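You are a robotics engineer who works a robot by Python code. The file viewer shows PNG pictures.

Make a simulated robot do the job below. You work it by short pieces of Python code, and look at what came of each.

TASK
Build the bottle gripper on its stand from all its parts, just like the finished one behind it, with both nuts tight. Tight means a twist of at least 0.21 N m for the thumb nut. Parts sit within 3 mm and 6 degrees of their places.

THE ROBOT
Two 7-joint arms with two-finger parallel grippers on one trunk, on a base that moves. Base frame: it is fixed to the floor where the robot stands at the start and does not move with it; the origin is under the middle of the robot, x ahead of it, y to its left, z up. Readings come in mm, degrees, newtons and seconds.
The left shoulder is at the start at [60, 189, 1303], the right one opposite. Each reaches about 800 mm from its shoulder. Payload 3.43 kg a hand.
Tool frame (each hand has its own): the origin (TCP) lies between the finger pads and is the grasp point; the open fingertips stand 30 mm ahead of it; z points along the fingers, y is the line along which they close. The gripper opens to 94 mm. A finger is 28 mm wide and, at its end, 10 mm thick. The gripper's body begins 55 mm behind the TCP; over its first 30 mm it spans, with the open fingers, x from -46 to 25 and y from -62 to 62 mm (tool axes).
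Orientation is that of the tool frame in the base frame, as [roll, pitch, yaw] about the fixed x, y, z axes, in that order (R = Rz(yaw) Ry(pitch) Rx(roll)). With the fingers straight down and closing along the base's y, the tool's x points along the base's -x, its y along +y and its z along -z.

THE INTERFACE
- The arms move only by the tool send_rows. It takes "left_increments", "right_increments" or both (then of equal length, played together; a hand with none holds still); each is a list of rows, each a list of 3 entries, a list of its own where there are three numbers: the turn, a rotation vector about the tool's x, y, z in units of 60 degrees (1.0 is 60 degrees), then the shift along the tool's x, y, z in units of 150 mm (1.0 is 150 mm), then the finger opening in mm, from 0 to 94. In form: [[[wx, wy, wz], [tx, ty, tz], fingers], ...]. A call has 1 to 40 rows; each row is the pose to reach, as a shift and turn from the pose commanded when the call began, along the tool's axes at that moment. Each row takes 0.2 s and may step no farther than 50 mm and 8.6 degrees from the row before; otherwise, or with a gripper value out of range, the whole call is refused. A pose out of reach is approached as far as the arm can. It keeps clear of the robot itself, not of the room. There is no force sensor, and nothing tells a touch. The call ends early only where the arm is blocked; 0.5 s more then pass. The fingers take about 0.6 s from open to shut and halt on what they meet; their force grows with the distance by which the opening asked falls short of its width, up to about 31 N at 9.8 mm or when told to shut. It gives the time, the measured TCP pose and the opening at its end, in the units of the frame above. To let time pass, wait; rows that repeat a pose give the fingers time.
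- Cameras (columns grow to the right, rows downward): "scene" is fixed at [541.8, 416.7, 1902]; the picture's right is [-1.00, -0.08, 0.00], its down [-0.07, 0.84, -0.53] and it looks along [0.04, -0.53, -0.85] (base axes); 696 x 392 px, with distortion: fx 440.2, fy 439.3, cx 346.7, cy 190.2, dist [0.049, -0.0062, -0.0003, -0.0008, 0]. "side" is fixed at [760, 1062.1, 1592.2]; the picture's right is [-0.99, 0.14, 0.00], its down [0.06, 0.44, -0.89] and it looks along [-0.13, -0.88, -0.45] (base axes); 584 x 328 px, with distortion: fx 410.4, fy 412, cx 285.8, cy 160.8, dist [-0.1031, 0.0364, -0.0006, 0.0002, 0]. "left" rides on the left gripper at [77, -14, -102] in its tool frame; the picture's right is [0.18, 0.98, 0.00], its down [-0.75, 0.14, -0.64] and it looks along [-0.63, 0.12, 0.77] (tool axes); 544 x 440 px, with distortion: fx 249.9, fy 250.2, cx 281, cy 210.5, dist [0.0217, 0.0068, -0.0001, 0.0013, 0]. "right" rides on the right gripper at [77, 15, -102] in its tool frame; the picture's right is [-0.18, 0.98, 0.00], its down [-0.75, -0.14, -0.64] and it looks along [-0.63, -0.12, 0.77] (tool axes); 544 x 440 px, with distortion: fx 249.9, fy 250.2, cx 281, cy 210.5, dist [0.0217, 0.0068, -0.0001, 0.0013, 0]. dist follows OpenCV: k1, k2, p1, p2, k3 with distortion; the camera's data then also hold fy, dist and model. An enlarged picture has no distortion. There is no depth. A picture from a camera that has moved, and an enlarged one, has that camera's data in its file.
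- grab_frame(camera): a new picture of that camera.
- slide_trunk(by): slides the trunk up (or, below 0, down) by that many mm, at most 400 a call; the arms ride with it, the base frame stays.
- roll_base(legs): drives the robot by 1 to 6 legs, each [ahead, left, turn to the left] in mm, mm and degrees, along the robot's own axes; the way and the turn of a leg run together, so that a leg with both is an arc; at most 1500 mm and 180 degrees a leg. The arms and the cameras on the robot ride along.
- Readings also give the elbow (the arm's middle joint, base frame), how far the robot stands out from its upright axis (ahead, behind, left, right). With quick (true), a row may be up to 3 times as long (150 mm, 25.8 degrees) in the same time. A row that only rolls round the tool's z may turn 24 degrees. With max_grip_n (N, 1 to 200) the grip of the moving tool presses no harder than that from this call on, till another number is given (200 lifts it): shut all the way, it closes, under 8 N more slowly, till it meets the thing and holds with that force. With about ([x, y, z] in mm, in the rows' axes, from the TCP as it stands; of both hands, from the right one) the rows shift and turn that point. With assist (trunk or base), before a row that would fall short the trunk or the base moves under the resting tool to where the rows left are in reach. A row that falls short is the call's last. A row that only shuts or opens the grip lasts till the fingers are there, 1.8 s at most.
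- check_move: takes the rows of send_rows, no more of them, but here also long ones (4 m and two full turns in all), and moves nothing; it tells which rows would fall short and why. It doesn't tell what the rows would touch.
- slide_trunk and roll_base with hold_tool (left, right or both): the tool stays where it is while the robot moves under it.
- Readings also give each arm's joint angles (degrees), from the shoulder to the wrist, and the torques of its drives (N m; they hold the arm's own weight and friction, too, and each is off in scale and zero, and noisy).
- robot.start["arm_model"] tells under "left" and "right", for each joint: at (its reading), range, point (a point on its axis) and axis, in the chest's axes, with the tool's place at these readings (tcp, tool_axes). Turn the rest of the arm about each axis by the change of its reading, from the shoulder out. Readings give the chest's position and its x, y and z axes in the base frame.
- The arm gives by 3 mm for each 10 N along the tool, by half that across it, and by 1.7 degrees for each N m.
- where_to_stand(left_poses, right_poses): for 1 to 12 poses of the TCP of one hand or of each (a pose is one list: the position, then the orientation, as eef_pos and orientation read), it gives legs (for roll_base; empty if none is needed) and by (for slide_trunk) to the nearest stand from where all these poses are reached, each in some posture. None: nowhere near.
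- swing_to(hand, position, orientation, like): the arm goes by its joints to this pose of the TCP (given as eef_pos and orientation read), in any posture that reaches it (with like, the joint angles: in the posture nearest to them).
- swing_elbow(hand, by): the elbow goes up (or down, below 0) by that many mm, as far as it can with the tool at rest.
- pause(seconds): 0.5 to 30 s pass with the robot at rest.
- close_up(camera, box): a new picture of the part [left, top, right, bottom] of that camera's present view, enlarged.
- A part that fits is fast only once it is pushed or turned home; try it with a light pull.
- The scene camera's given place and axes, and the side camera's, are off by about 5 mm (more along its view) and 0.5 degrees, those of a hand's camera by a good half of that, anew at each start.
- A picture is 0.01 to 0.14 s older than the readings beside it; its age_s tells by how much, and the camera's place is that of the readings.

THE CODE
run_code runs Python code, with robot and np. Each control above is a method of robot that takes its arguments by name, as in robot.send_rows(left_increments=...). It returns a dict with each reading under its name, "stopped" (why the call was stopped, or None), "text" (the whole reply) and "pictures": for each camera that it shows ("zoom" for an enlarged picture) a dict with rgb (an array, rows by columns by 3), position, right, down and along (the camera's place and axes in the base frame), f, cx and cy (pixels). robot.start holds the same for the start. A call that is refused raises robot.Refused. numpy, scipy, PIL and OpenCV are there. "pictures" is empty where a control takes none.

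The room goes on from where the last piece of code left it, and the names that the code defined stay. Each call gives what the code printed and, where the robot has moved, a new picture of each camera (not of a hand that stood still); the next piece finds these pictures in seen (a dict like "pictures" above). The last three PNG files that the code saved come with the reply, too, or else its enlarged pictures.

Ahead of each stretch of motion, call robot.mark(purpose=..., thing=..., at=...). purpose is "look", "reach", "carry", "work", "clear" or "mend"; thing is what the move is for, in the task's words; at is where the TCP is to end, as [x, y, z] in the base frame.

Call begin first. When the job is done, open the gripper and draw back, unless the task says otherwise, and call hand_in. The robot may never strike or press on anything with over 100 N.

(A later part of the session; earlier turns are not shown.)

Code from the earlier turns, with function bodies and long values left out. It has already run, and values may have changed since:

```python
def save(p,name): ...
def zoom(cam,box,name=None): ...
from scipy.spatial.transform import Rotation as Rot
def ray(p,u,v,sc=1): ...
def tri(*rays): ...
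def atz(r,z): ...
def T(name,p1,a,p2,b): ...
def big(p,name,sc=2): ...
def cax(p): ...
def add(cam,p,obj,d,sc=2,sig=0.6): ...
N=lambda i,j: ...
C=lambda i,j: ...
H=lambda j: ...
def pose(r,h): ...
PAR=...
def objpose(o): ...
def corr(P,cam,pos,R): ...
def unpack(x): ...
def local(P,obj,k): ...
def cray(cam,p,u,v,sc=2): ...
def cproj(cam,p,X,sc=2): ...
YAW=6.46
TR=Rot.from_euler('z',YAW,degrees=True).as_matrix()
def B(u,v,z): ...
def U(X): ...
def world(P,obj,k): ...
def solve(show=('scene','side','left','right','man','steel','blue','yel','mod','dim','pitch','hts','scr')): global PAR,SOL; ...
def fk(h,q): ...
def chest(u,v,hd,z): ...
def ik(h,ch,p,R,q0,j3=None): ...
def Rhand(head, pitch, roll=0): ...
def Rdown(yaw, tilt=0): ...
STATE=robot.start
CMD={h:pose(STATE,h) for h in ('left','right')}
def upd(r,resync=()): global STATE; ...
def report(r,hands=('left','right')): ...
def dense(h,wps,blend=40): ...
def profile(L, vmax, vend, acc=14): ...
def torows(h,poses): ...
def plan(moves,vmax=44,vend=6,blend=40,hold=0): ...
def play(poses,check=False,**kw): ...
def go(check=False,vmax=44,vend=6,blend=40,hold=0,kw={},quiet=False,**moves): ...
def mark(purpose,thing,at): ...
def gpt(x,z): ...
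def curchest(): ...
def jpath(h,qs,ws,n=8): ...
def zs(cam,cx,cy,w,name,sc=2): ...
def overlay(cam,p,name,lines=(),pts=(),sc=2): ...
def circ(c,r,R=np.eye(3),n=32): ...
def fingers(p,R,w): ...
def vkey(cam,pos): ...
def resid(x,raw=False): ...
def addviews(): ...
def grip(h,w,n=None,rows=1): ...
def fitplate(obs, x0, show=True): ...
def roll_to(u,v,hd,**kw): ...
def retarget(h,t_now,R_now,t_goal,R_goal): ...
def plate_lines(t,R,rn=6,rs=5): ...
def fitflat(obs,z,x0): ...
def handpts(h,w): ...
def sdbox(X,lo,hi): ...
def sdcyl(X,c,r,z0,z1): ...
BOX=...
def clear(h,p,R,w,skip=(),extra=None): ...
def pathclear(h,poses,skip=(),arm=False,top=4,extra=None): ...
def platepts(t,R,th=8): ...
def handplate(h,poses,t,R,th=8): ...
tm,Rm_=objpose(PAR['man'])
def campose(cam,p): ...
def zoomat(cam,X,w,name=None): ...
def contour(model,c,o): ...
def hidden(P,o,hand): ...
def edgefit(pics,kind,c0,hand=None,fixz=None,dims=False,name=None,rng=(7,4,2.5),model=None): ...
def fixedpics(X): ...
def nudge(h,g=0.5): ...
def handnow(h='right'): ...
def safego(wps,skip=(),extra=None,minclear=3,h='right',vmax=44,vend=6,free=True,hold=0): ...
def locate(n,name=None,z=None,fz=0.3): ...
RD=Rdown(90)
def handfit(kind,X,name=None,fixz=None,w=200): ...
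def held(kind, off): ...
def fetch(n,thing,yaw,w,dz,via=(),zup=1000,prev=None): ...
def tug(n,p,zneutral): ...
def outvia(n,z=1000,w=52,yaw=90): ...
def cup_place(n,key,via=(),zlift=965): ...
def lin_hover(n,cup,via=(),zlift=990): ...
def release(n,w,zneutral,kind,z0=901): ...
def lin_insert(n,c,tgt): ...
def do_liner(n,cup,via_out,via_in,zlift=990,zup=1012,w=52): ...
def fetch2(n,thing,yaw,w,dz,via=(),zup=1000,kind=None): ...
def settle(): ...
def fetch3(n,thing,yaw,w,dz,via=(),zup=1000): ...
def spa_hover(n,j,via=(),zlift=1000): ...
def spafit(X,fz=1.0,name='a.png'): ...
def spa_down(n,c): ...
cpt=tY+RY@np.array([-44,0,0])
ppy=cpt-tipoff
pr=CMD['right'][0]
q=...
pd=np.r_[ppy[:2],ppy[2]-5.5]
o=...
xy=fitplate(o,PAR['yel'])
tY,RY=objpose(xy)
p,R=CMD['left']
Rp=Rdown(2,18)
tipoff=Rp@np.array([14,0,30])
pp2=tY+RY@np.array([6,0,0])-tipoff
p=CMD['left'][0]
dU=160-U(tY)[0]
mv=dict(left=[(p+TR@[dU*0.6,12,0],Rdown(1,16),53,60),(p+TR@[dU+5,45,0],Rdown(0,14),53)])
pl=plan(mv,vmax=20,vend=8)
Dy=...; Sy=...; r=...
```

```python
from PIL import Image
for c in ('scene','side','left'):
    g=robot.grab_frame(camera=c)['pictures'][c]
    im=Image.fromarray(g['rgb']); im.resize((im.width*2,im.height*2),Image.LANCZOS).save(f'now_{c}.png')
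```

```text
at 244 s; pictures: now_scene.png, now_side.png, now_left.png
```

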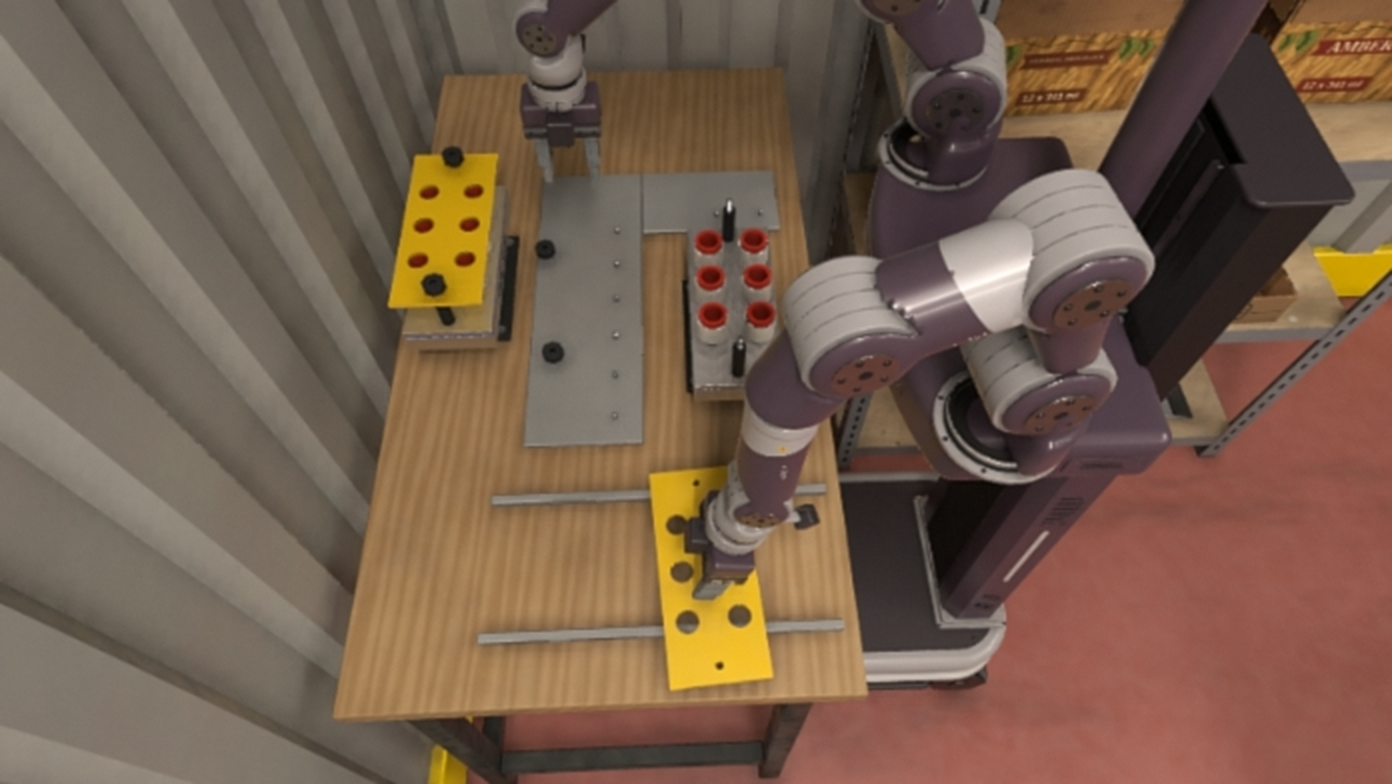

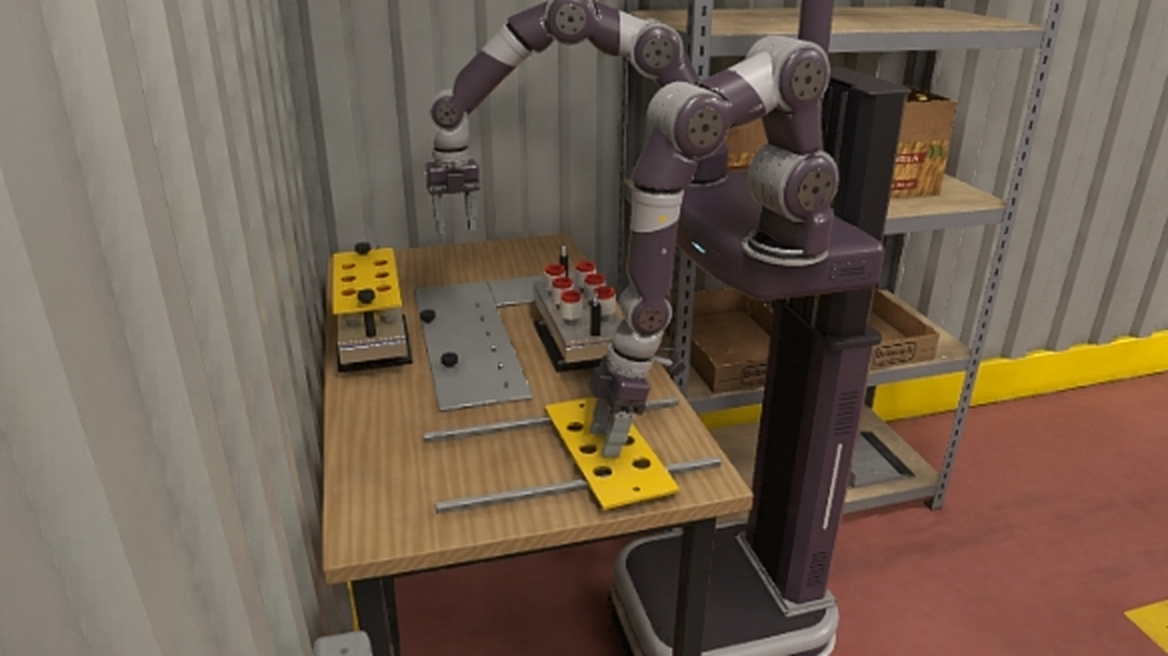

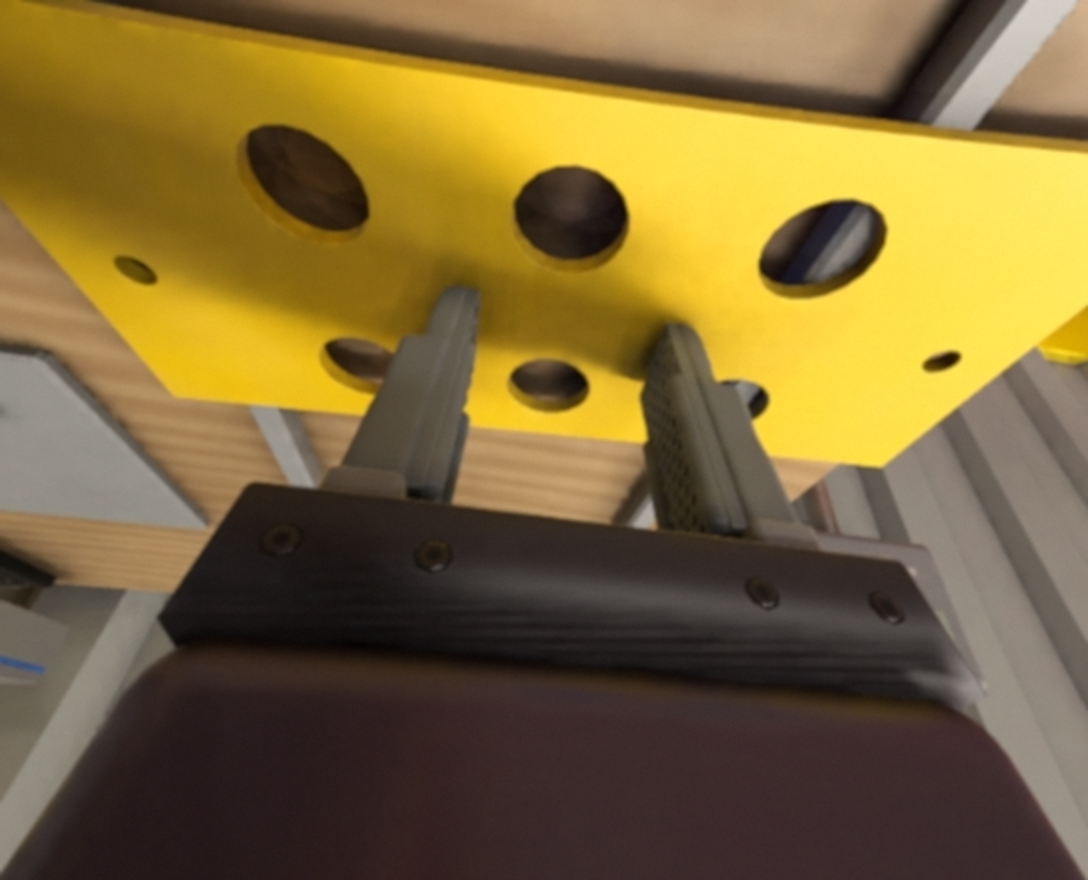

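```python
o=[('scene',Sy,{C(1,-1):(473,58),C(1,1):(539,733),C(-1,1):(862,695),H(-1):(620,85),H(1):(694,659),N(1,0):(575,365),N(1,1):(593,523),N(-1,1):(757,504)}),
   ('side',Dy,{C(1,-1):(200,156),C(1,1):(460,602),C(-1,1):(802,523),H(-1):(366,153),H(1):(610,523),N(1,-1):(336,245),N(1,0):(395,341),N(1,1):(459,445),N(-1,1):(632,408)})]
xy=fitplate(o,xy)
t,R=objpose(xy)
for k in [C(1,1),C(-1,1),C(1,-1),C(-1,-1),H(1),H(-1)]: print(k,U(t+R@local(PAR,'p',k)))
print(robot.start['arm_model']['left'])
```

```text
plate uvz [ 178.37 -150.69  841.27] yaw 4.5 tilts [-0.01  0.02] rms px 0.64
('c', 1, 1) [226.93  -9.06 841.23]
('c', -1, 1) [108.26 -18.39 841.27]
('c', 1, -1) [ 248.47 -283.    841.26]
('c', -1, -1) [ 129.8  -292.33  841.3 ]
('h', 1) [169.13 -33.16 841.25]
('h', -1) [ 187.61 -268.22  841.28]
{'at': [-33.35, 15.55, 17.34, 110.73, 0.06, 36.26, 33.28], 'range': [[-129.0, 129.0], [-18.0, 155.0], [-26.0, 95.0], [2.0, 147.0], [-164.0, 164.0], [-115.0, 55.0], [-172.0, 172.0]], 'point': [[58.9, 190.1, -99.7], [58.8, 190.2, 0.3], [94.2, 167.0, 153.3], [190.4, 103.7, 267.9], [256.7, 60.1, 218.9], [348.0, -0.1, 70.9], [348.1, -0.2, 0.9]], 'axis': [[-0.0009, 0.0011, 1.0], [0.5497, 0.8354, -0.0004], [0.5497, 0.8354, -0.0004], [0.5497, 0.8354, -0.0004], [-0.4962, 0.3269, 0.8043], [0.549, 0.8358, -0.001], [-0.0022, 0.0027, 1.0]], 'slides': [False, False, False, False, False, False, False], 'tcp': [348.4, -0.6, -134.1], 'tool_axes': [[-1.0, 0.0002, -0.0022], [0.0002, 1.0, -0.0027], [0.0022, -0.0027, -1.0]]}
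at 244 s; pictures: none, as the robot has not moved
```

```python
np.set_printoptions(precision=1,suppress=True,linewidth=170)
print(U(np.array([541.8,416.7,1902])),U(np.array([760,1062.1,1592.2])))
q0=[18,86,7,56,-105,-85,119]
for uc in (178,130,95):
  for xo,hd in ((29,-90),(-29,-90),(-29,-80)):
    for cz in (1235,1190,1150):
        ch=chest(-174,-373,-0.4,cz)
        q,e,J=ik('left',ch,B(uc+xo,18,845),Rhand(hd,4,180),q0)
        q2,e2,J2=ik('left',ch,B(126+xo,-393,963),Rhand(hd,0,180),[0,20,60,100,-90,-85,170],j3=60)
        print(uc,xo,hd,cz,'pinch',q.round(0),round(e,1),'place',q2.round(0),round(e2,1))
```

```text
[ 206.5  238.7 1902. ] [ 495.9  855.4 1592.2]
178 29 -90 1235 pinch [  53.  123.  -12.   26. -135. -115.  119.] 40.7 place [ -1.  53.  60.  72. -89. -90.  85.] 0.0
178 29 -90 1190 pinch [  52.  115.  -12.   36. -135. -115.  118.] 23.6 place [ -1.  43.  61.  81. -89. -90.  86.] 0.0
178 29 -90 1150 pinch [  52.  108.  -12.   45. -136. -115.  116.] 12.7 place [ -1.  34.  61.  88. -89. -90.  88.] 0.0
178 -29 -90 1235 pinch [  58.  121.  -12.   33. -142. -115.  112.] 20.1 place [ -1.  54.  61.  83. -89. -90.  73.] 0.0
178 -29 -90 1190 pinch [  58.  113.  -12.   43. -143. -115.  111.] 4.0 place [ -1.  44.  61.  92. -89. -90.  74.] 0.0
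178 -29 -90 1150 pinch [  58.   96.    7.   44. -144. -114.  109.] 0.0 place [ -1.  34.  61.  99. -89. -90.  76.] 0.0
178 -29 -80 1235 pinch [  61.  125.  -12.   28. -136. -115.  116.] 3.2 place [ -2.  56.  61.  88. -79. -95.  66.] 0.0
178 -29 -80 1190 pinch [  61.  102.    7.   41. -138. -109.  110.] 0.0 place [ -2.  45.  61.  98. -79. -95.  66.] 0.0
178 -29 -80 1150 pinch [  61.   92.    7.   54. -139. -106.  107.] 0.0 place [ -2.  35.  61. 106. -78. -95.  68.] 0.0
130 29 -90 1235 pinch [  57.  122.  -12.   32. -141. -115.  113.] 23.3 place [ -1.  53.  60.  72. -89. -90.  85.] 0.0
130 29 -90 1190 pinch [  57.  114.  -12.   42. -142. -115.  112.] 7.1 place [ -1.  43.  61.  81. -89. -90.  86.] 0.0
130 29 -90 1150 pinch [  57.   97.    6.   41. -142. -115.  111.] 0.0 place [ -1.  34.  61.  88. -89. -90.  88.] 0.0
130 -29 -90 1235 pinch [  63.  121.  -12.   37. -149. -115.  107.] 5.8 place [ -1.  54.  61.  83. -89. -90.  73.] 0.0
130 -29 -90 1190 pinch [  63.  101.    7.   43. -150. -112.  104.] 0.0 place [ -1.  44.  61.  92. -89. -90.  74.] 0.0
130 -29 -90 1150 pinch [  63.   92.    7.   56. -151. -109.  102.] 0.0 place [ -1.  34.  61.  99. -89. -90.  76.] 0.0
130 -29 -80 1235 pinch [  66.  111.    7.   32. -143. -111.  108.] 0.0 place [ -2.  56.  61.  88. -79. -95.  66.] 0.0
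130 -29 -80 1190 pinch [  66.   98.    7.   52. -145. -105.  103.] 0.0 place [ -2.  45.  61.  98. -79. -95.  66.] 0.0
130 -29 -80 1150 pinch [  66.   89.    7.   63. -145. -103.  102.] 0.0 place [ -2.  35.  61. 106. -78. -95.  68.] 0.0
95 29 -90 1235 pinch [  60.  121.  -12.   35. -146. -115.  109.] 12.3 place [ -1.  53.  60.  72. -89. -90.  85.] 0.0
95 29 -90 1190 pinch [  60.  104.    7.   36. -146. -115.  108.] 0.0 place [ -1.  43.  61.  81. -89. -90.  86.] 0.0
95 29 -90 1150 pinch [  60.   93.    7.   51. -147. -111.  105.] 0.0 place [ -1.  34.  61.  88. -89. -90.  88.] 0.0
95 -29 -90 1235 pinch [  67.  112.    5.   30. -154. -115.  104.] 0.0 place [ -1.  54.  61.  83. -89. -90.  73.] 0.0
95 -29 -90 1190 pinch [  67.   98.    7.   50. -155. -108.  100.] 0.0 place [ -1.  44.  61.  92. -89. -90.  74.] 0.0
95 -29 -90 1150 pinch [  67.   90.    7.   62. -155. -106.   99.] 0.0 place [ -1.  34.  61.  99. -89. -90.  76.] 0.0
95 -29 -80 1235 pinch [  71.  108.    7.   40. -149. -108.  103.] 0.0 place [ -2.  56.  61.  88. -79. -95.  66.] 0.0
95 -29 -80 1190 pinch [  71.   96.    7.   57. -150. -103.  100.] 0.0 place [ -2.  45.  61.  98. -79. -95.  66.] 0.0
95 -29 -80 1150 pinch [  71.   88.    7.   67. -150. -101.   99.] 0.0 place [ -2.  35.  61. 106. -78. -95.  68.] 0.0
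at 244 s; pictures: none, as the robot has not moved
```

```python
q0=[68,100,7,45,-147,-108,-76]
for uc in (126,105,90):
  for xo,hd in ((-29,-84),(-29,-76),(-29,-70)):
    for cz in (1235,1200,1170):
        ch=chest(-174,-373,-0.4,cz); R=Rhand(hd,4.3,0); g=B(uc+xo,19,844)
        q,e,J=ik('left',ch,g-48*R[:,2],R,q0)
        q1,e1,J1=ik('left',ch,g,R,q0)
        q2,e2,J2=ik('left',ch,B(126+xo,-393,990),Rhand(hd,0,0),[0,40,60,100,-90,-85,-110],j3=60)
        print(uc,xo,hd,cz,'pre',q.round(0),round(e,1),'pinch',q1.round(0),round(e1,1),'place',q2.round(0),round(e2,1),J2[5].round(0),J2[3].round(0))
```

```text
126 -29 -84 1235 pre [  69.  119.  -12.   36. -148. -115.  -71.] 24.4 pinch [  65.  113.    6.   26. -146. -115.  -71.] 0.0 place [  -1.   49.   60.   93.  -83.  -93. -112.] 0.0 [  76. -189.  990.] [ 145. -191. 1254.]
126 -29 -84 1200 pre [  68.  113.  -12.   44. -148. -115.  -72.] 12.3 pinch [  65.  101.    7.   45. -147. -108.  -76.] 0.0 place [  -1.   41.   60.  100.  -83.  -93. -111.] 0.0 [  76. -189.  990.] [ 139. -191. 1255.]
126 -29 -84 1170 pre [  68.  108.  -12.   50. -149. -115.  -73.] 4.2 pinch [  65.   94.    7.   55. -148. -106.  -78.] 0.0 place [  -1.   34.   60.  105.  -83.  -92. -109.] 0.0 [  76. -189.  990.] [ 130. -191. 1257.]
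126 -29 -76 1235 pre [  72.  121.  -12.   34. -143. -115.  -69.] 10.3 pinch [  69.  108.    7.   38. -142. -107.  -74.] 0.0 place [  -3.   51.   60.   97.  -74.  -98. -117.] 0.0 [  47. -194.  990.] [ 144. -200. 1245.]
126 -29 -76 1200 pre [  72.  107.    4.   34. -144. -115.  -70.] 0.0 pinch [  69.   99.    7.   52. -143. -103.  -77.] 0.0 place [  -3.   43.   60.  104.  -74.  -98. -116.] 0.0 [  47. -194.  990.] [ 140. -200. 1247.]
126 -29 -76 1170 pre [  72.   97.    7.   45. -145. -112.  -73.] 0.0 pinch [  69.   92.    7.   61. -143. -101.  -79.] 0.0 place [  -3.   36.   60.  110.  -74.  -98. -114.] 0.0 [  47. -194.  990.] [ 132. -199. 1249.]
126 -29 -70 1235 pre [  75.  118.   -2.   27. -140. -115.  -67.] 0.0 pinch [  71.  106.    7.   45. -139. -103.  -76.] 0.0 place [  -6.   53.   60.   99.  -67. -104. -120.] 0.0 [  27. -200.  990.] [ 143. -214. 1237.]
126 -29 -70 1200 pre [  75.  102.    7.   42. -142. -109.  -72.] 0.0 pinch [  71.   97.    7.   57. -140. -100.  -78.] 0.0 place [  -6.   45.   60.  107.  -67. -104. -119.] 0.0 [  27. -200.  990.] [ 140. -214. 1238.]
126 -29 -70 1170 pre [  75.   95.    7.   52. -142. -107.  -74.] 0.0 pinch [  71.   91.    7.   66. -140.  -98.  -80.] 0.0 place [  -6.   37.   60.  113.  -66. -103. -118.] 0.0 [  27. -200.  990.] [ 133. -213. 1241.]
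105 -29 -84 1235 pre [  71.  119.  -12.   38. -151. -115.  -73.] 20.2 pinch [  68.  110.    7.   33. -149. -112.  -75.] 0.0 place [  -1.   49.   60.   93.  -83.  -93. -112.] 0.0 [  76. -189.  990.] [ 145. -191. 1254.]
105 -29 -84 1200 pre [  71.  113.  -12.   45. -151. -115.  -74.] 8.2 pinch [  68.  100.    7.   49. -150. -107.  -78.] 0.0 place [  -1.   41.   60.  100.  -83.  -93. -111.] 0.0 [  76. -189.  990.] [ 139. -191. 1255.]
105 -29 -84 1170 pre [  71.  107.  -11.   51. -151. -115.  -75.] 0.2 pinch [  68.   93.    7.   58. -151. -104.  -80.] 0.0 place [  -1.   34.   60.  105.  -83.  -92. -109.] 0.0 [  76. -189.  990.] [ 130. -191. 1257.]
105 -29 -76 1235 pre [  74.  121.  -12.   36. -146. -115.  -71.] 7.1 pinch [  71.  107.    7.   42. -145. -106.  -77.] 0.0 place [  -3.   51.   60.   97.  -74.  -98. -117.] 0.0 [  47. -194.  990.] [ 144. -200. 1245.]
105 -29 -76 1200 pre [  74.  104.    7.   36. -147. -114.  -73.] 0.0 pinch [  71.   98.    7.   55. -146. -102.  -79.] 0.0 place [  -3.   43.   60.  104.  -74.  -98. -116.] 0.0 [  47. -194.  990.] [ 140. -200. 1247.]
105 -29 -76 1170 pre [  74.   96.    7.   48. -148. -110.  -75.] 0.0 pinch [  71.   92.    7.   64. -146. -100.  -80.] 0.0 place [  -3.   36.   60.  110.  -74.  -98. -114.] 0.0 [  47. -194.  990.] [ 132. -199. 1249.]
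105 -29 -70 1235 pre [  77.  113.    6.   25. -143. -115.  -70.] 0.0 pinch [  74.  105.    7.   48. -142. -102.  -78.] 0.0 place [  -6.   53.   60.   99.  -67. -104. -120.] 0.0 [  27. -200.  990.] [ 143. -214. 1237.]
105 -29 -70 1200 pre [  77.  101.    7.   44. -145. -109.  -75.] 0.0 pinch [  74.   97.    7.   60. -143.  -99.  -80.] 0.0 place [  -6.   45.   60.  107.  -67. -104. -119.] 0.0 [  27. -200.  990.] [ 140. -214. 1238.]
105 -29 -70 1170 pre [  77.   94.    7.   54. -145. -106.  -76.] 0.0 pinch [  74.   90.    7.   68. -143.  -97.  -81.] 0.0 place [  -6.   37.   60.  113.  -66. -103. -118.] 0.0 [  27. -200.  990.] [ 133. -213. 1241.]
90 -29 -84 1235 pre [  72.  119.  -12.   39. -153. -115.  -75.] 17.5 pinch [  70.  109.    7.   37. -152. -110.  -77.] 0.0 place [  -1.   49.   60.   93.  -83.  -93. -112.] 0.0 [  76. -189.  990.] [ 145. -191. 1254.]
90 -29 -84 1200 pre [  72.  113.  -12.   46. -153. -115.  -76.] 5.6 pinch [  70.   99.    7.   51. -152. -105.  -80.] 0.0 place [  -1.   41.   60.  100.  -83.  -93. -111.] 0.0 [  76. -189.  990.] [ 139. -191. 1255.]
90 -29 -84 1170 pre [  72.  100.    4.   44. -153. -115.  -76.] 0.0 pinch [  70.   93.    7.   60. -153. -103.  -81.] 0.0 place [  -1.   34.   60.  105.  -83.  -92. -109.] 0.0 [  76. -189.  990.] [ 130. -191. 1257.]
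90 -29 -76 1235 pre [  76.  121.  -12.   37. -148. -115.  -73.] 5.2 pinch [  73.  106.    7.   44. -148. -105.  -78.] 0.0 place [  -3.   51.   60.   97.  -74.  -98. -117.] 0.0 [  47. -194.  990.] [ 144. -200. 1245.]
90 -29 -76 1200 pre [  76.  103.    7.   39. -149. -113.  -75.] 0.0 pinch [  73.   97.    7.   57. -148. -101.  -80.] 0.0 place [  -3.   43.   60.  104.  -74.  -98. -116.] 0.0 [  47. -194.  990.] [ 140. -200. 1247.]
90 -29 -76 1170 pre [  76.   95.    7.   50. -150. -110.  -77.] 0.0 pinch [  73.   91.    7.   65. -148. -100.  -81.] 0.0 place [  -3.   36.   60.  110.  -74.  -98. -114.] 0.0 [  47. -194.  990.] [ 132. -199. 1249.]
90 -29 -70 1235 pre [  79.  112.    7.   28. -145. -114.  -72.] 0.0 pinch [  76.  104.    7.   50. -145. -101.  -79.] 0.0 place [  -6.   53.   60.   99.  -67. -104. -120.] 0.0 [  27. -200.  990.] [ 143. -214. 1237.]
90 -29 -70 1200 pre [  79.  101.    7.   46. -147. -108.  -76.] 0.0 pinch [  76.   96.    7.   61. -145.  -98.  -81.] 0.0 place [  -6.   45.   60.  107.  -67. -104. -119.] 0.0 [  27. -200.  990.] [ 140. -214. 1238.]
90 -29 -70 1170 pre [  79.   93.    7.   56. -147. -106.  -77.] 0.0 pinch [  76.   90.    7.   69. -145.  -97.  -82.] 0.0 place [  -6.   37.   60.  113.  -66. -103. -118.] 0.0 [  27. -200.  990.] [ 133. -213. 1241.]
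at 244 s; pictures: none, as the robot has not moved
```

```python
t,R=objpose(xy)
Rflat=lambda yaw: TR@Rot.from_euler('z',yaw,degrees=True).as_matrix()
Rn=Rflat(xy[3]-YAW)
pa,Ra=retarget('left',t,Rn,B(112,-130,t[2]),Rflat(0))
pb,Rb=retarget('left',t,Rn,B(110,-107,t[2]),Rflat(0))
print(U(CMD['left'][0]),U(pa),U(pb))
go(left=[(pa,Ra,53,14),(pb,Rb,53)],vmax=16,vend=5,check=True)
mark('work','yellow plate',pb)
go(left=[(pa,Ra,53,14),(pb,Rb,53)],vmax=16,vend=5)
settle()
Sy=zoomat('scene',B(110,-107,841),230,'Sy.png'); Dy=zoomat('side',B(110,-107,841),150,'Dy.png')
```

```text
[ 175.  -145.   867.1] [ 109.1 -124.1  867.1] [ 107.1 -101.1  867.1]
7 rows: every row is in reach
t 245.4 stopped None base [-174.1 -373.4] -0.4 chest z 1238.0
left uvz [ 107.1 -103.2  871.3] err [-0.  -2.1  4.2] [0.2 0.3 0.3] w 52.2 q [26.7, 10.9, 85.0, 90.5, -20.6, -19.8, -10.4] tq [0.52, -5.09, -3.23, -0.61, 0.24, 0.32, -0.06]
at 245 s; pictures: scene, left, side, Sy.png, Dy.png
```

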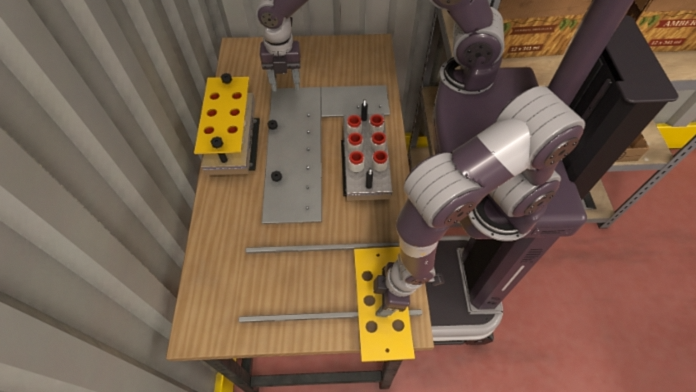

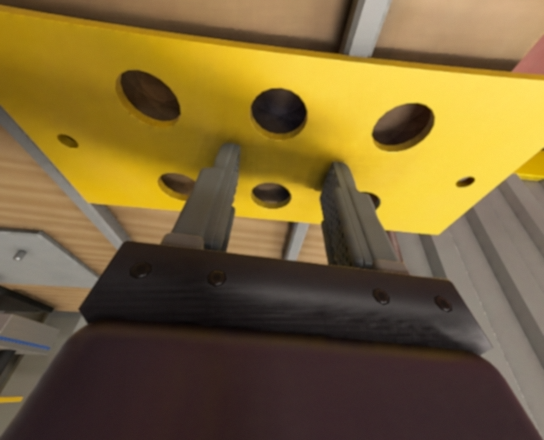

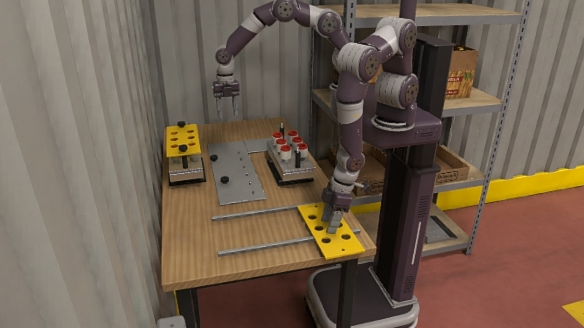

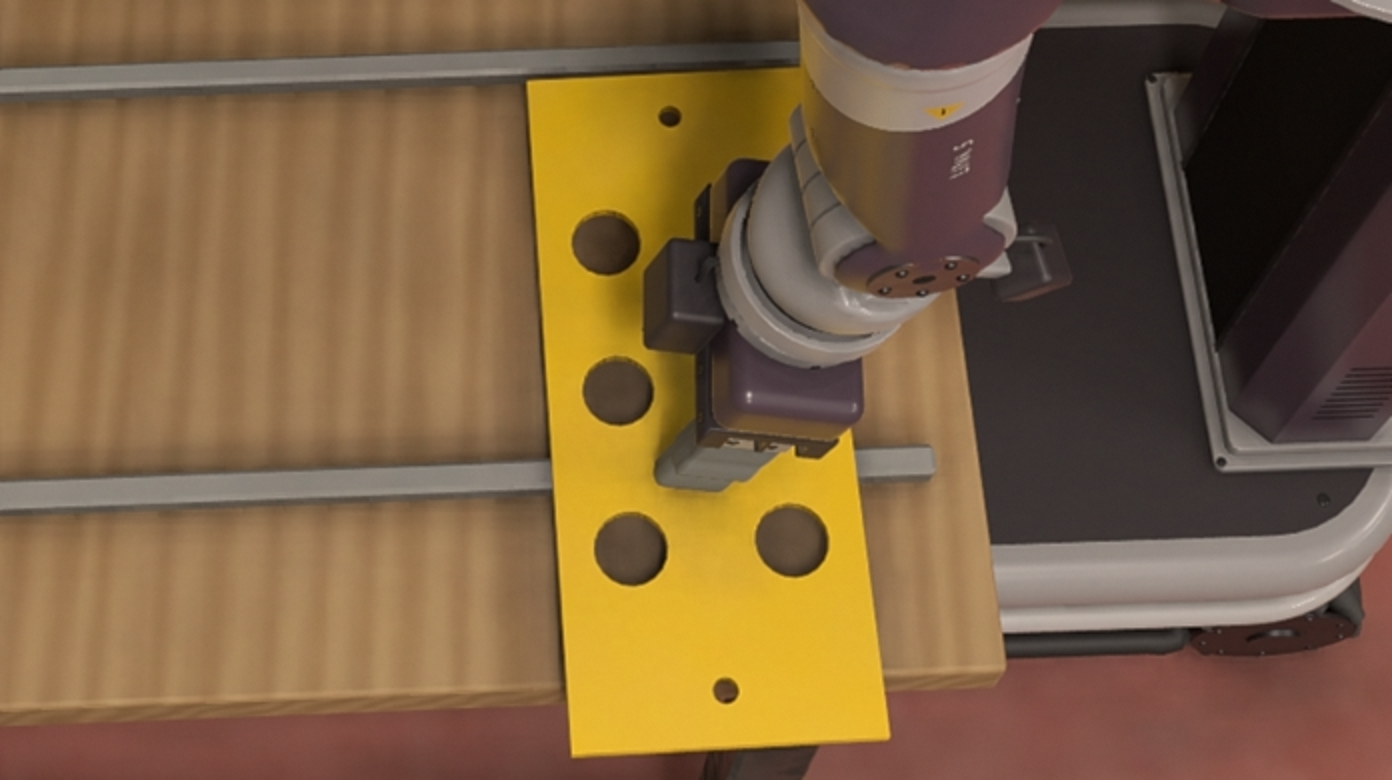

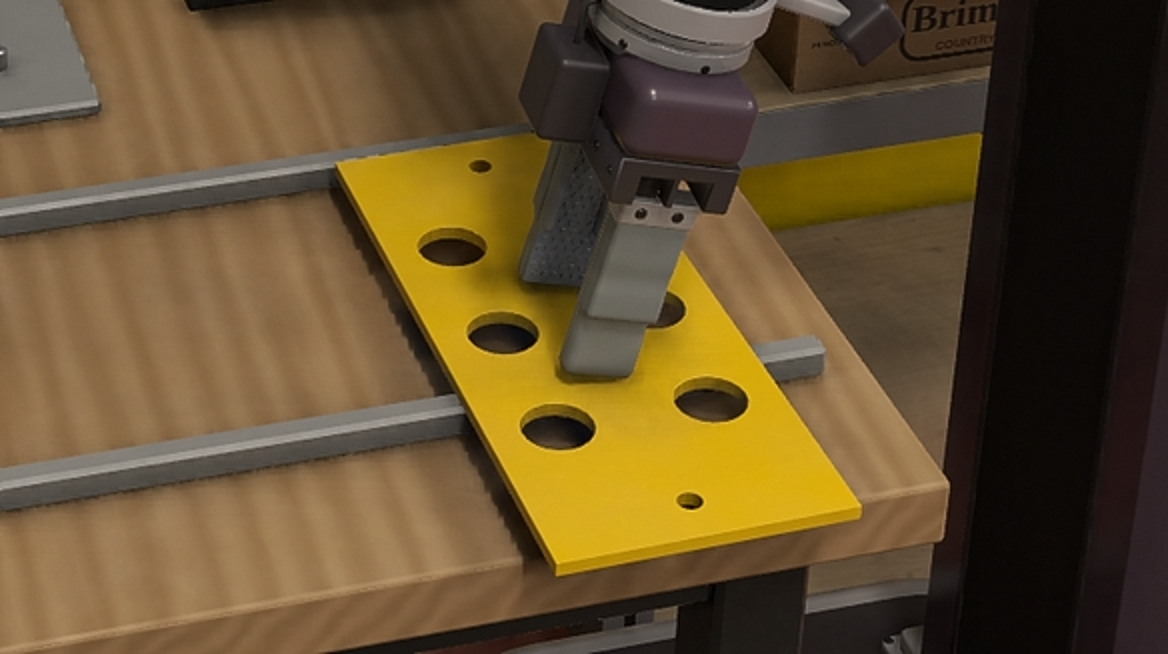

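```python
o=[('scene',Sy,{C(1,-1):(527,81),C(1,1):(572,754),C(-1,1):(890,738),H(-1):(670,117),H(1):(726,690),N(1,-1):(606,242),N(1,0):(618,390),N(1,1):(631,549),N(-1,1):(792,540)}),
   ('side',Dy,{C(1,-1):(335,162),C(1,1):(556,565),C(-1,1):(861,506),H(-1):(480,166),H(1):(690,501),N(1,-1):(452,246),N(1,0):(503,332),N(1,1):(558,426),N(-1,1):(711,399)})]
x0=xy.copy(); x0[:3]=B(110,-107,841); x0[3]=YAW
xy=fitplate(o,x0); t,R=objpose(xy)
for k in [C(1,1),C(-1,1),C(1,-1),C(-1,-1),H(1),H(-1)]: print(k,U(t+R@local(PAR,'p',k)))
# thickness from the corner
X=t+R@local(PAR,'p',C(1,1))
for th in (5,6,7,8): print(th,cproj('side',Dy,X-[0,0,th])-cproj('side',Dy,X))
im=Image.fromarray(np.asarray(Dy['rgb']).astype(np.uint8)); zoomat('side',X,50,'corner.png')
```

```text
plate uvz [ 110.3 -109.3  841.1] yaw 0.87 tilts [0.2 0. ] rms px 0.58
('c', 1, 1) [167.7  28.9 841.7]
('c', -1, 1) [ 48.7  27.1 841.8]
('c', 1, -1) [ 171.9 -245.8  840.5]
('c', -1, -1) [  52.9 -247.6  840.6]
('h', 1) [108.5   8.5 841.6]
('h', -1) [ 112.1 -227.2  840.6]
5 [-0.6 10.9]
6 [-0.7 13.1]
7 [-0.8 15.2]
8 [-0.9 17.4]
at 245 s; pictures: corner.png
```

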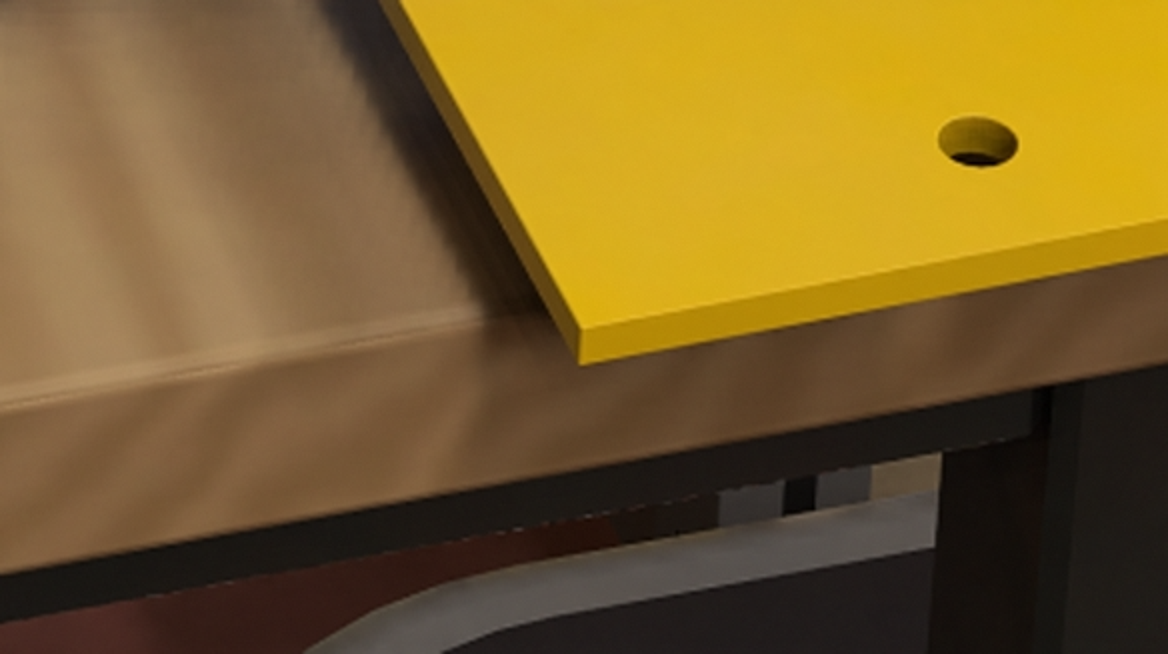

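```python
piv=B(110,-86,835); D=TR@Rot.from_euler('x',5.2,degrees=True).as_matrix()@TR.T
tp=piv+D@(B(110.3,-109.3,841.0)-piv); Rp=D@Rflat(0.87)
print(U(tp+Rp@[0,137.5,0]),U(tp+Rp@[0,-137.5,-6]))
def pinchpose(tp,Rp,back=0):
    Rg=Rp@TR.T@Rhand(-80,0,0)
    return tp+Rp@np.array([-31,127.5,-3])-back*Rg[:,2],Rg
pg,Rg=pinchpose(tp,Rp); pp,_=pinchpose(tp,Rp,56)
print(U(pg),U(pp))
DZ=58
p0,R0=CMD['left']; qn=np.array(STATE['left_joint angles'])
p1=p0+[0,0,10]; p2=p0+[0,0,45]
qa,e,_=ik('left',curchest(),p2,R0,qn); print(qa,e)
qb,e,_=ik('left',curchest(),pp+[0,0,DZ],Rg,[72,100,7,45,-149,-112,-75]); print(qb,e)
qm=(qa+qb)/2; qm[1]-=7
path=jpath('left',[qa,qm,qb],[53,35,20],6)
for p,R,w,_ in path: print(U(p),R[:,2]@TR,R[:,0]@TR)
BOX['yel']=((48,-248,820),(172,29,852))
pathclear('left',[x[:3] for x in path],arm=True)
```

```text
[108.2  27.2 851.3] [ 112.4 -246.1  820.4]
[ 77.4  17.  847.4] [ 66.8  71.8 852.4]
[ 27.6  -1.3  84.4  97.5 -30.3 -14.4  -1.4] 0.00021095134935473803
[  73.4   99.1    6.9   40.7 -149.3 -114.1  -74.6] 3.73802394783768e-05
[176.8 -70.7 930.9] [ 0.4 -0.  -0.9] [-0.9  0.3 -0.4]
[233.7 -43.  953.7] [ 0.6 -0.1 -0.8] [-0.7  0.5 -0.6]
[276.1 -18.5 976.3] [ 0.7 -0.1 -0.7] [-0.4  0.7 -0.6]
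[303.4   2.6 995.2] [ 0.8 -0.2 -0.6] [-0.2  0.8 -0.6]
[ 315.6   20.5 1007.7] [ 0.8 -0.3 -0.5] [ 0.   0.9 -0.5]
[ 313.2   35.9 1012.7] [ 0.8 -0.4 -0.4] [ 0.3  0.9 -0.4]
[ 296.9   49.  1008.9] [ 0.8 -0.6 -0.3] [ 0.5  0.8 -0.3]
[267.9  59.7 996.8] [ 0.7 -0.7 -0.3] [ 0.7  0.7 -0.2]
[227.9  67.9 978.2] [ 0.6 -0.8 -0.3] [ 0.8  0.6 -0.1]
[179.2  73.2 955.9] [ 0.4 -0.9 -0.2] [ 0.9  0.5 -0.1]
[124.4  74.8 932.4] [ 0.3 -0.9 -0.2] [ 0.9  0.3 -0. ]
[ 66.8  71.8 910.4] [ 0.2 -1.  -0.1] [1.  0.2 0. ]
left clearances [('yel', 37.7), ('rail1', 63.0), ('table', 74.4), ('rail2', 162.4)]
at 245 s; pictures: none, as the robot has not moved
```

```python
def swingtwist(Ra,Rb,sign=None):
    za,zb=Ra[:,2],Rb[:,2]; ax=np.cross(za,zb); an=np.arctan2(np.linalg.norm(ax),za@zb); ax=ax/max(np.linalg.norm(ax),1e-9)
    S=Rot.from_rotvec(ax*an).as_matrix(); M=(S@Ra).T@Rb; tw=np.arctan2(M[1,0],M[0,0])
    if sign is not None and np.sign(tw)!=sign: tw+=sign*2*np.pi
    print('swing',np.degrees(an),'twist',np.degrees(tw))
    return lambda a,b: Rot.from_rotvec(ax*an*a).as_matrix()@Ra@Rot.from_rotvec([0,0,tw*b]).as_matrix()
def qtrace(h,poses,every=2,ch=None):
    q=np.array(STATE[h+'_joint angles'])
    for i,(p,R,w) in enumerate(poses):
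        q,e,J=ik(h,ch or curchest(),p,R,q)
        if i%every==0 or i==len(poses)-1: print(i,U(p).round(0),q.round(0),round(e,1))
st=swingtwist(R0,Rg)
ph=pp+[0,0,DZ]
wps=[(p0+[0,0,12],R0,53,4)]
for f in np.linspace(0,1,9):
    p=(1-f)**2*(p0+[0,0,40])+2*f*(1-f)*B(110,-30,960)+f*f*ph
    wps.append((p,st(f,f),53+(20-53)*f,10))
pl=plan({'left':wps},vmax=44,vend=10)['left']
qtrace('left',pl); pathclear('left',pl[2:],arm=True)
play({'left':pl},check=True)
```

```text
swing 81.3504733648139 twist 153.57107491559577
0 [ 107. -101.  881.] [ 28.   8.  85.  92. -23. -18.  -9.] 0.0
2 [107. -95. 911.] [ 33.   0.  84.  96. -48. -16.   5.] 0.0
4 [107. -82. 919.] [ 41.   2.  82.  93. -87. -19.  21.] 0.0
6 [106. -69. 925.] [  49.    4.   81.   88. -111.  -27.   24.] 0.0
8 [104. -55. 929.] [  55.    8.   81.   80. -125.  -36.   20.] 0.0
10 [102. -41. 933.] [  59.   13.   81.   71. -134.  -46.   12.] 0.0
12 [ 99. -26. 934.] [  63.   20.   81.   61. -139.  -57.    1.] 0.0
14 [ 96. -11. 934.] [  66.   27.   80.   49. -143.  -68.  -10.] 0.0
16 [ 91.   4. 932.] [  68.   37.   80.   35. -146.  -80.  -21.] 0.0
18 [ 86.  20. 929.] [  70.   48.   79.   17. -147.  -93.  -32.] 0.0
20 [ 80.  37. 924.] [  71.   64.   73.    2. -147. -106.  -42.] 0.0
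22 [ 74.  54. 918.] [  72.   78.   56.    2. -146. -115.  -55.] 0.0
24 [ 69.  66. 913.] [  73.   88.   31.   23. -148. -115.  -68.] 0.0
26 [ 67.  72. 910.] [  73.   97.   12.   36. -149. -115.  -74.] 0.0
left clearances [('yel', 25.7), ('rail1', 45.1), ('table', 57.4), ('rail2', 130.6)]
27 rows: every row is in reach
at 245 s; pictures: scene, side
```

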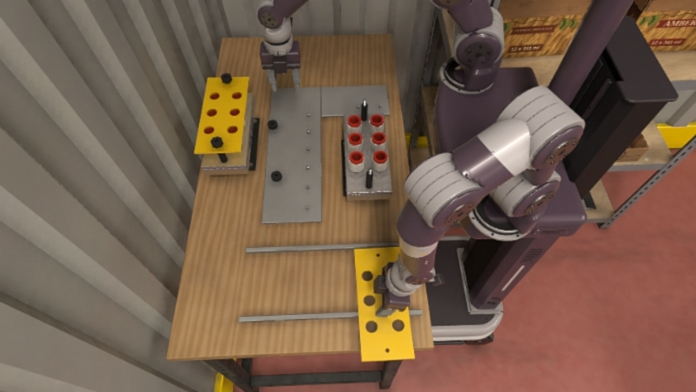

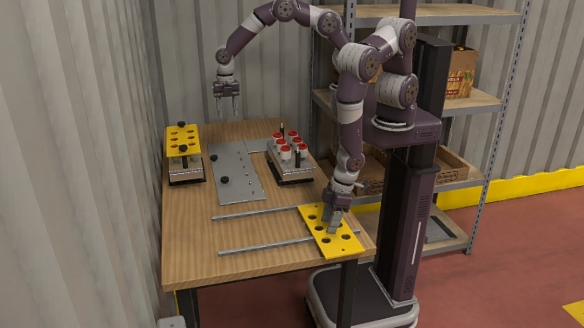

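```python
DZ=70; ph=pp+[0,0,DZ]
slow=[(p0+[0,0,d],R0,53) for d in (4,8,13)]
wps=[]
for f in np.linspace(0,1,9):
    p=(1-f)**2*(p0+[0,0,42])+2*f*(1-f)*B(110,-30,965)+f*f*ph
    wps.append((p,st(f,f),53+(18-53)*f,10))
keep=CMD['left']; CMD['left']=slow[-1][:2]
pl=slow+plan({'left':wps},vmax=45,vend=12)['left']; CMD['left']=keep
r=play({'left':pl},check=True); assert 'every row' in r['text']
mark('reach','yellow plate',pp)
r=play({'left':pl}); report(r,['left'])
dz=pp[2]-pose(r,'left')[0][2]; print(dz)
assert -85<dz<-55 and U(pose(r,'left')[0])[1]>66
r=robot.slide_trunk(by=float(dz)); upd(r,('left','right')); report(r)
settle()
Sy=zoomat('scene',B(110,-90,841),230,'Sy.png'); Dy=zoomat('side',B(110,-90,841),160,'Dy.png')
```

```text
29 rows: every row is in reach
t 252.0 stopped None base [-174.1 -373.4] -0.4 chest z 1238.5
left uvz [ 65.6  71.3 922.1] err [-1.2 -0.5 -0.3] [0.2 0.2 0.2] w 18.3 q [73.6, 93.5, 10.3, 45.1, -149.9, -111.9, -75.9] tq [-0.18, -16.02, -7.13, -2.3, 0.24, -1.07, -0.04]
-69.72806545397759
t 253.5 stopped None base [-174.1 -373.4] -0.4 chest z 1170.7
left uvz [ 63.8  71.5 853.4] err [0. 0. 0.] [0. 0. 0.] w 18.3 q [73.5, 93.8, 10.8, 44.2, -149.8, -112.0, -75.7] tq [-0.46, -15.4, -7.31, -2.61, 0.29, -1.14, -0.02]
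right uvz [ 338.8 -640.   991.3] err [0. 0. 0.] [0. 0. 0.] w 50.3 q [10.0, 31.3, 28.3, 73.5, 0.3, 46.7, -100.6] tq [-0.39, -12.23, -9.58, -2.8, -0.15, -0.02, -0.03]
at 253 s; pictures: scene, right, left, side, Sy.png, Dy.png
```

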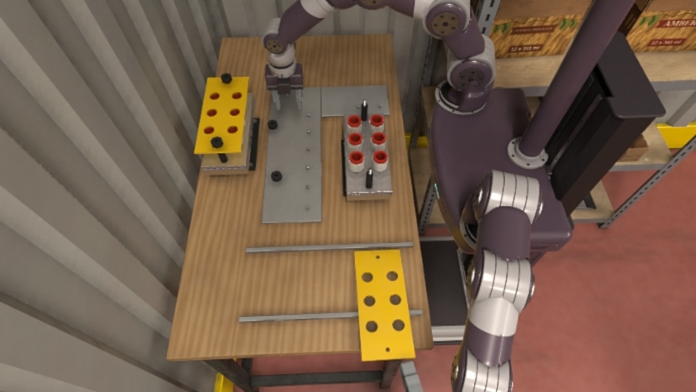

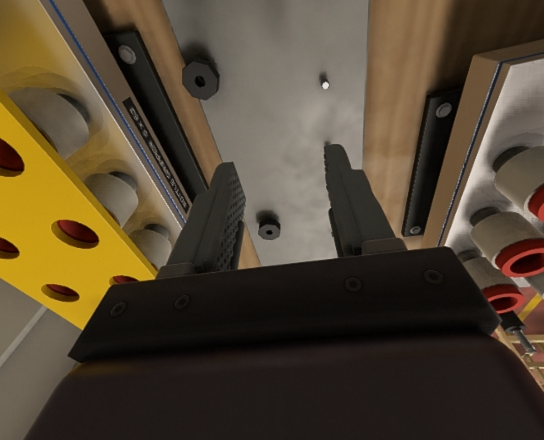

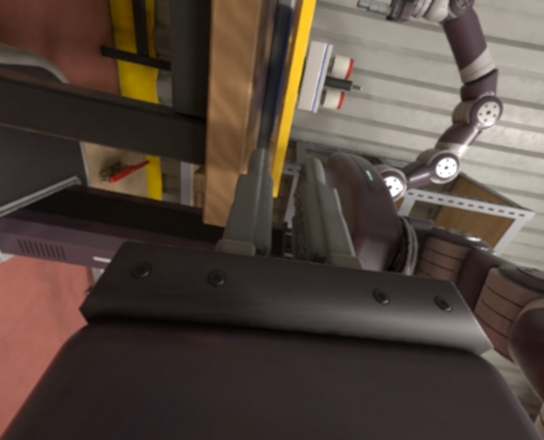

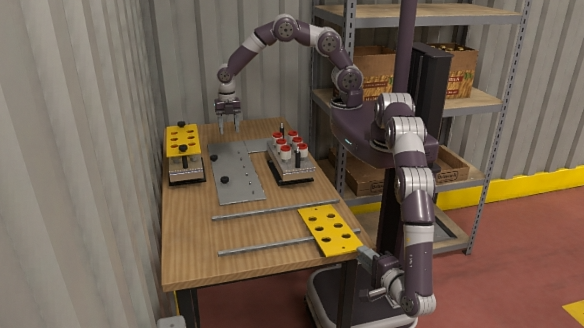

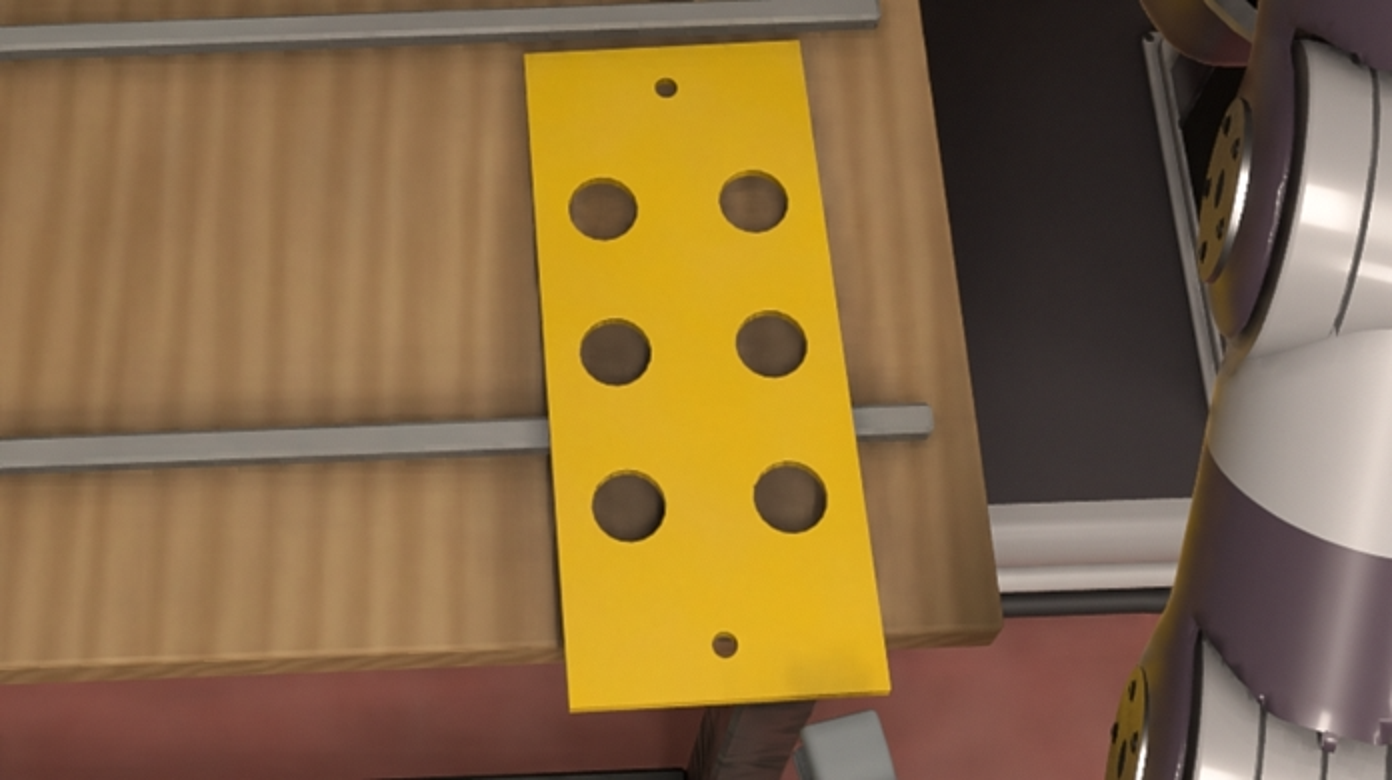

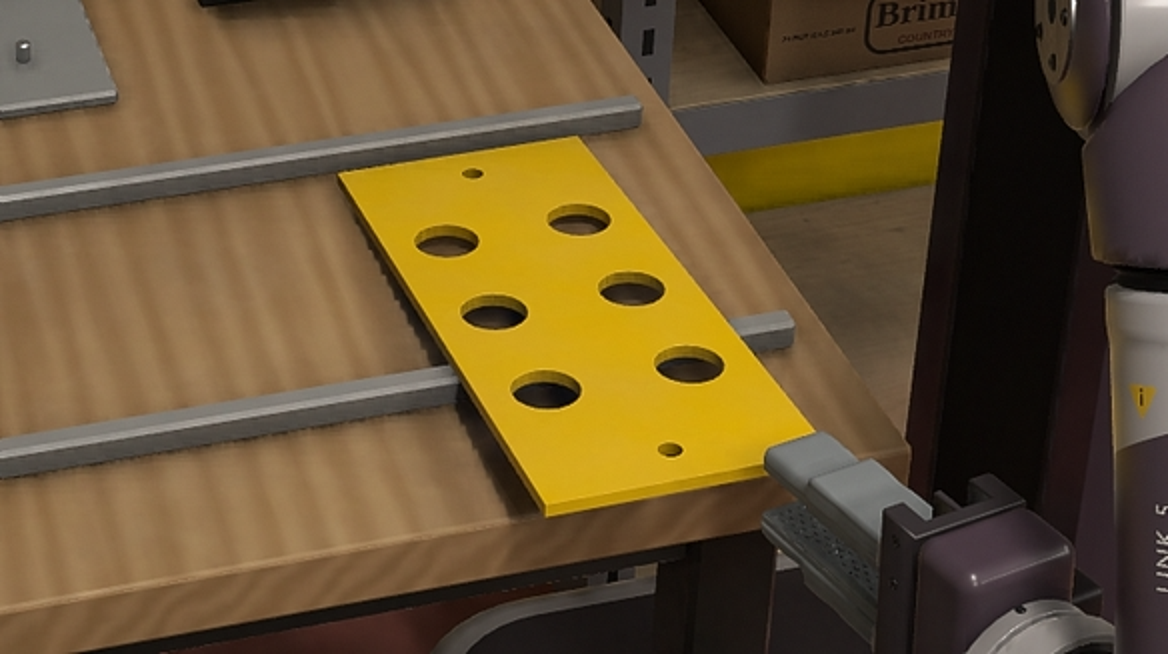

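```python
o=[('scene',Sy,{C(1,-1):(525,54),C(-1,-1):(799,41),C(1,1):(570,708),C(-1,1):(890,690),H(-1):(666,88),H(1):(724,644),N(1,-1):(603,208),N(1,0):(615,351),N(1,1):(629,505),N(-1,1):(790,496),N(-1,0):(771,343),N(-1,-1):(753,201)}),
   ('side',Dy,{C(1,-1):(337,174),C(-1,-1):(578,136),C(1,1):(546,505),H(-1):(472,174),H(1):(670,450),N(1,-1):(447,241),N(1,0):(494,312),N(1,1):(546,389),N(-1,1):(689,364),N(-1,0):(631,288),N(-1,-1):(579,219)})]
xy=fitplate(o,xy); tp,Rp=objpose(xy)
print(U(tp+Rp@[0,137.5,0]),U(tp+Rp@[0,-137.5,-6]))
pg,Rg=pinchpose(tp,Rp); print(U(pg))
p,R=pose(STATE,'left'); print('TCP in plate',(p-tp)@Rp,np.degrees(Rot.from_matrix(R@Rg.T).as_rotvec())@TR)
w=STATE['left_gripper_width']
lines=[[p+R@[x,s*(w/2+y),30] for x,y in ((-14,0),(14,0),(14,10),(-14,10),(-14,0))] for s in (-1,1)]
Z=zoomat('side',p+R@[0,0,30],60); overlay('side',Z,'o1.png',lines)
L=zs('left',285,170,160,None); overlay('left',L,'o2.png',lines+[[tp+Rp@[x,137.5,z] for x,z in ((59.5,0),(-59.5,0),(-59.5,-6),(59.5,-6))]])
```

```text
plate uvz [ 110.1 -109.   839. ] yaw 0.86 tilts [5.  0.1] rms px 0.51
[108.1  27.9 850.9] [ 112.1 -245.5  821. ]
[ 77.2  17.8 847.1]
TCP in plate [-43.6 181.7  -1.4] [0.4 0.1 0.2]
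at 253 s; pictures: o1.png, o2.png
```

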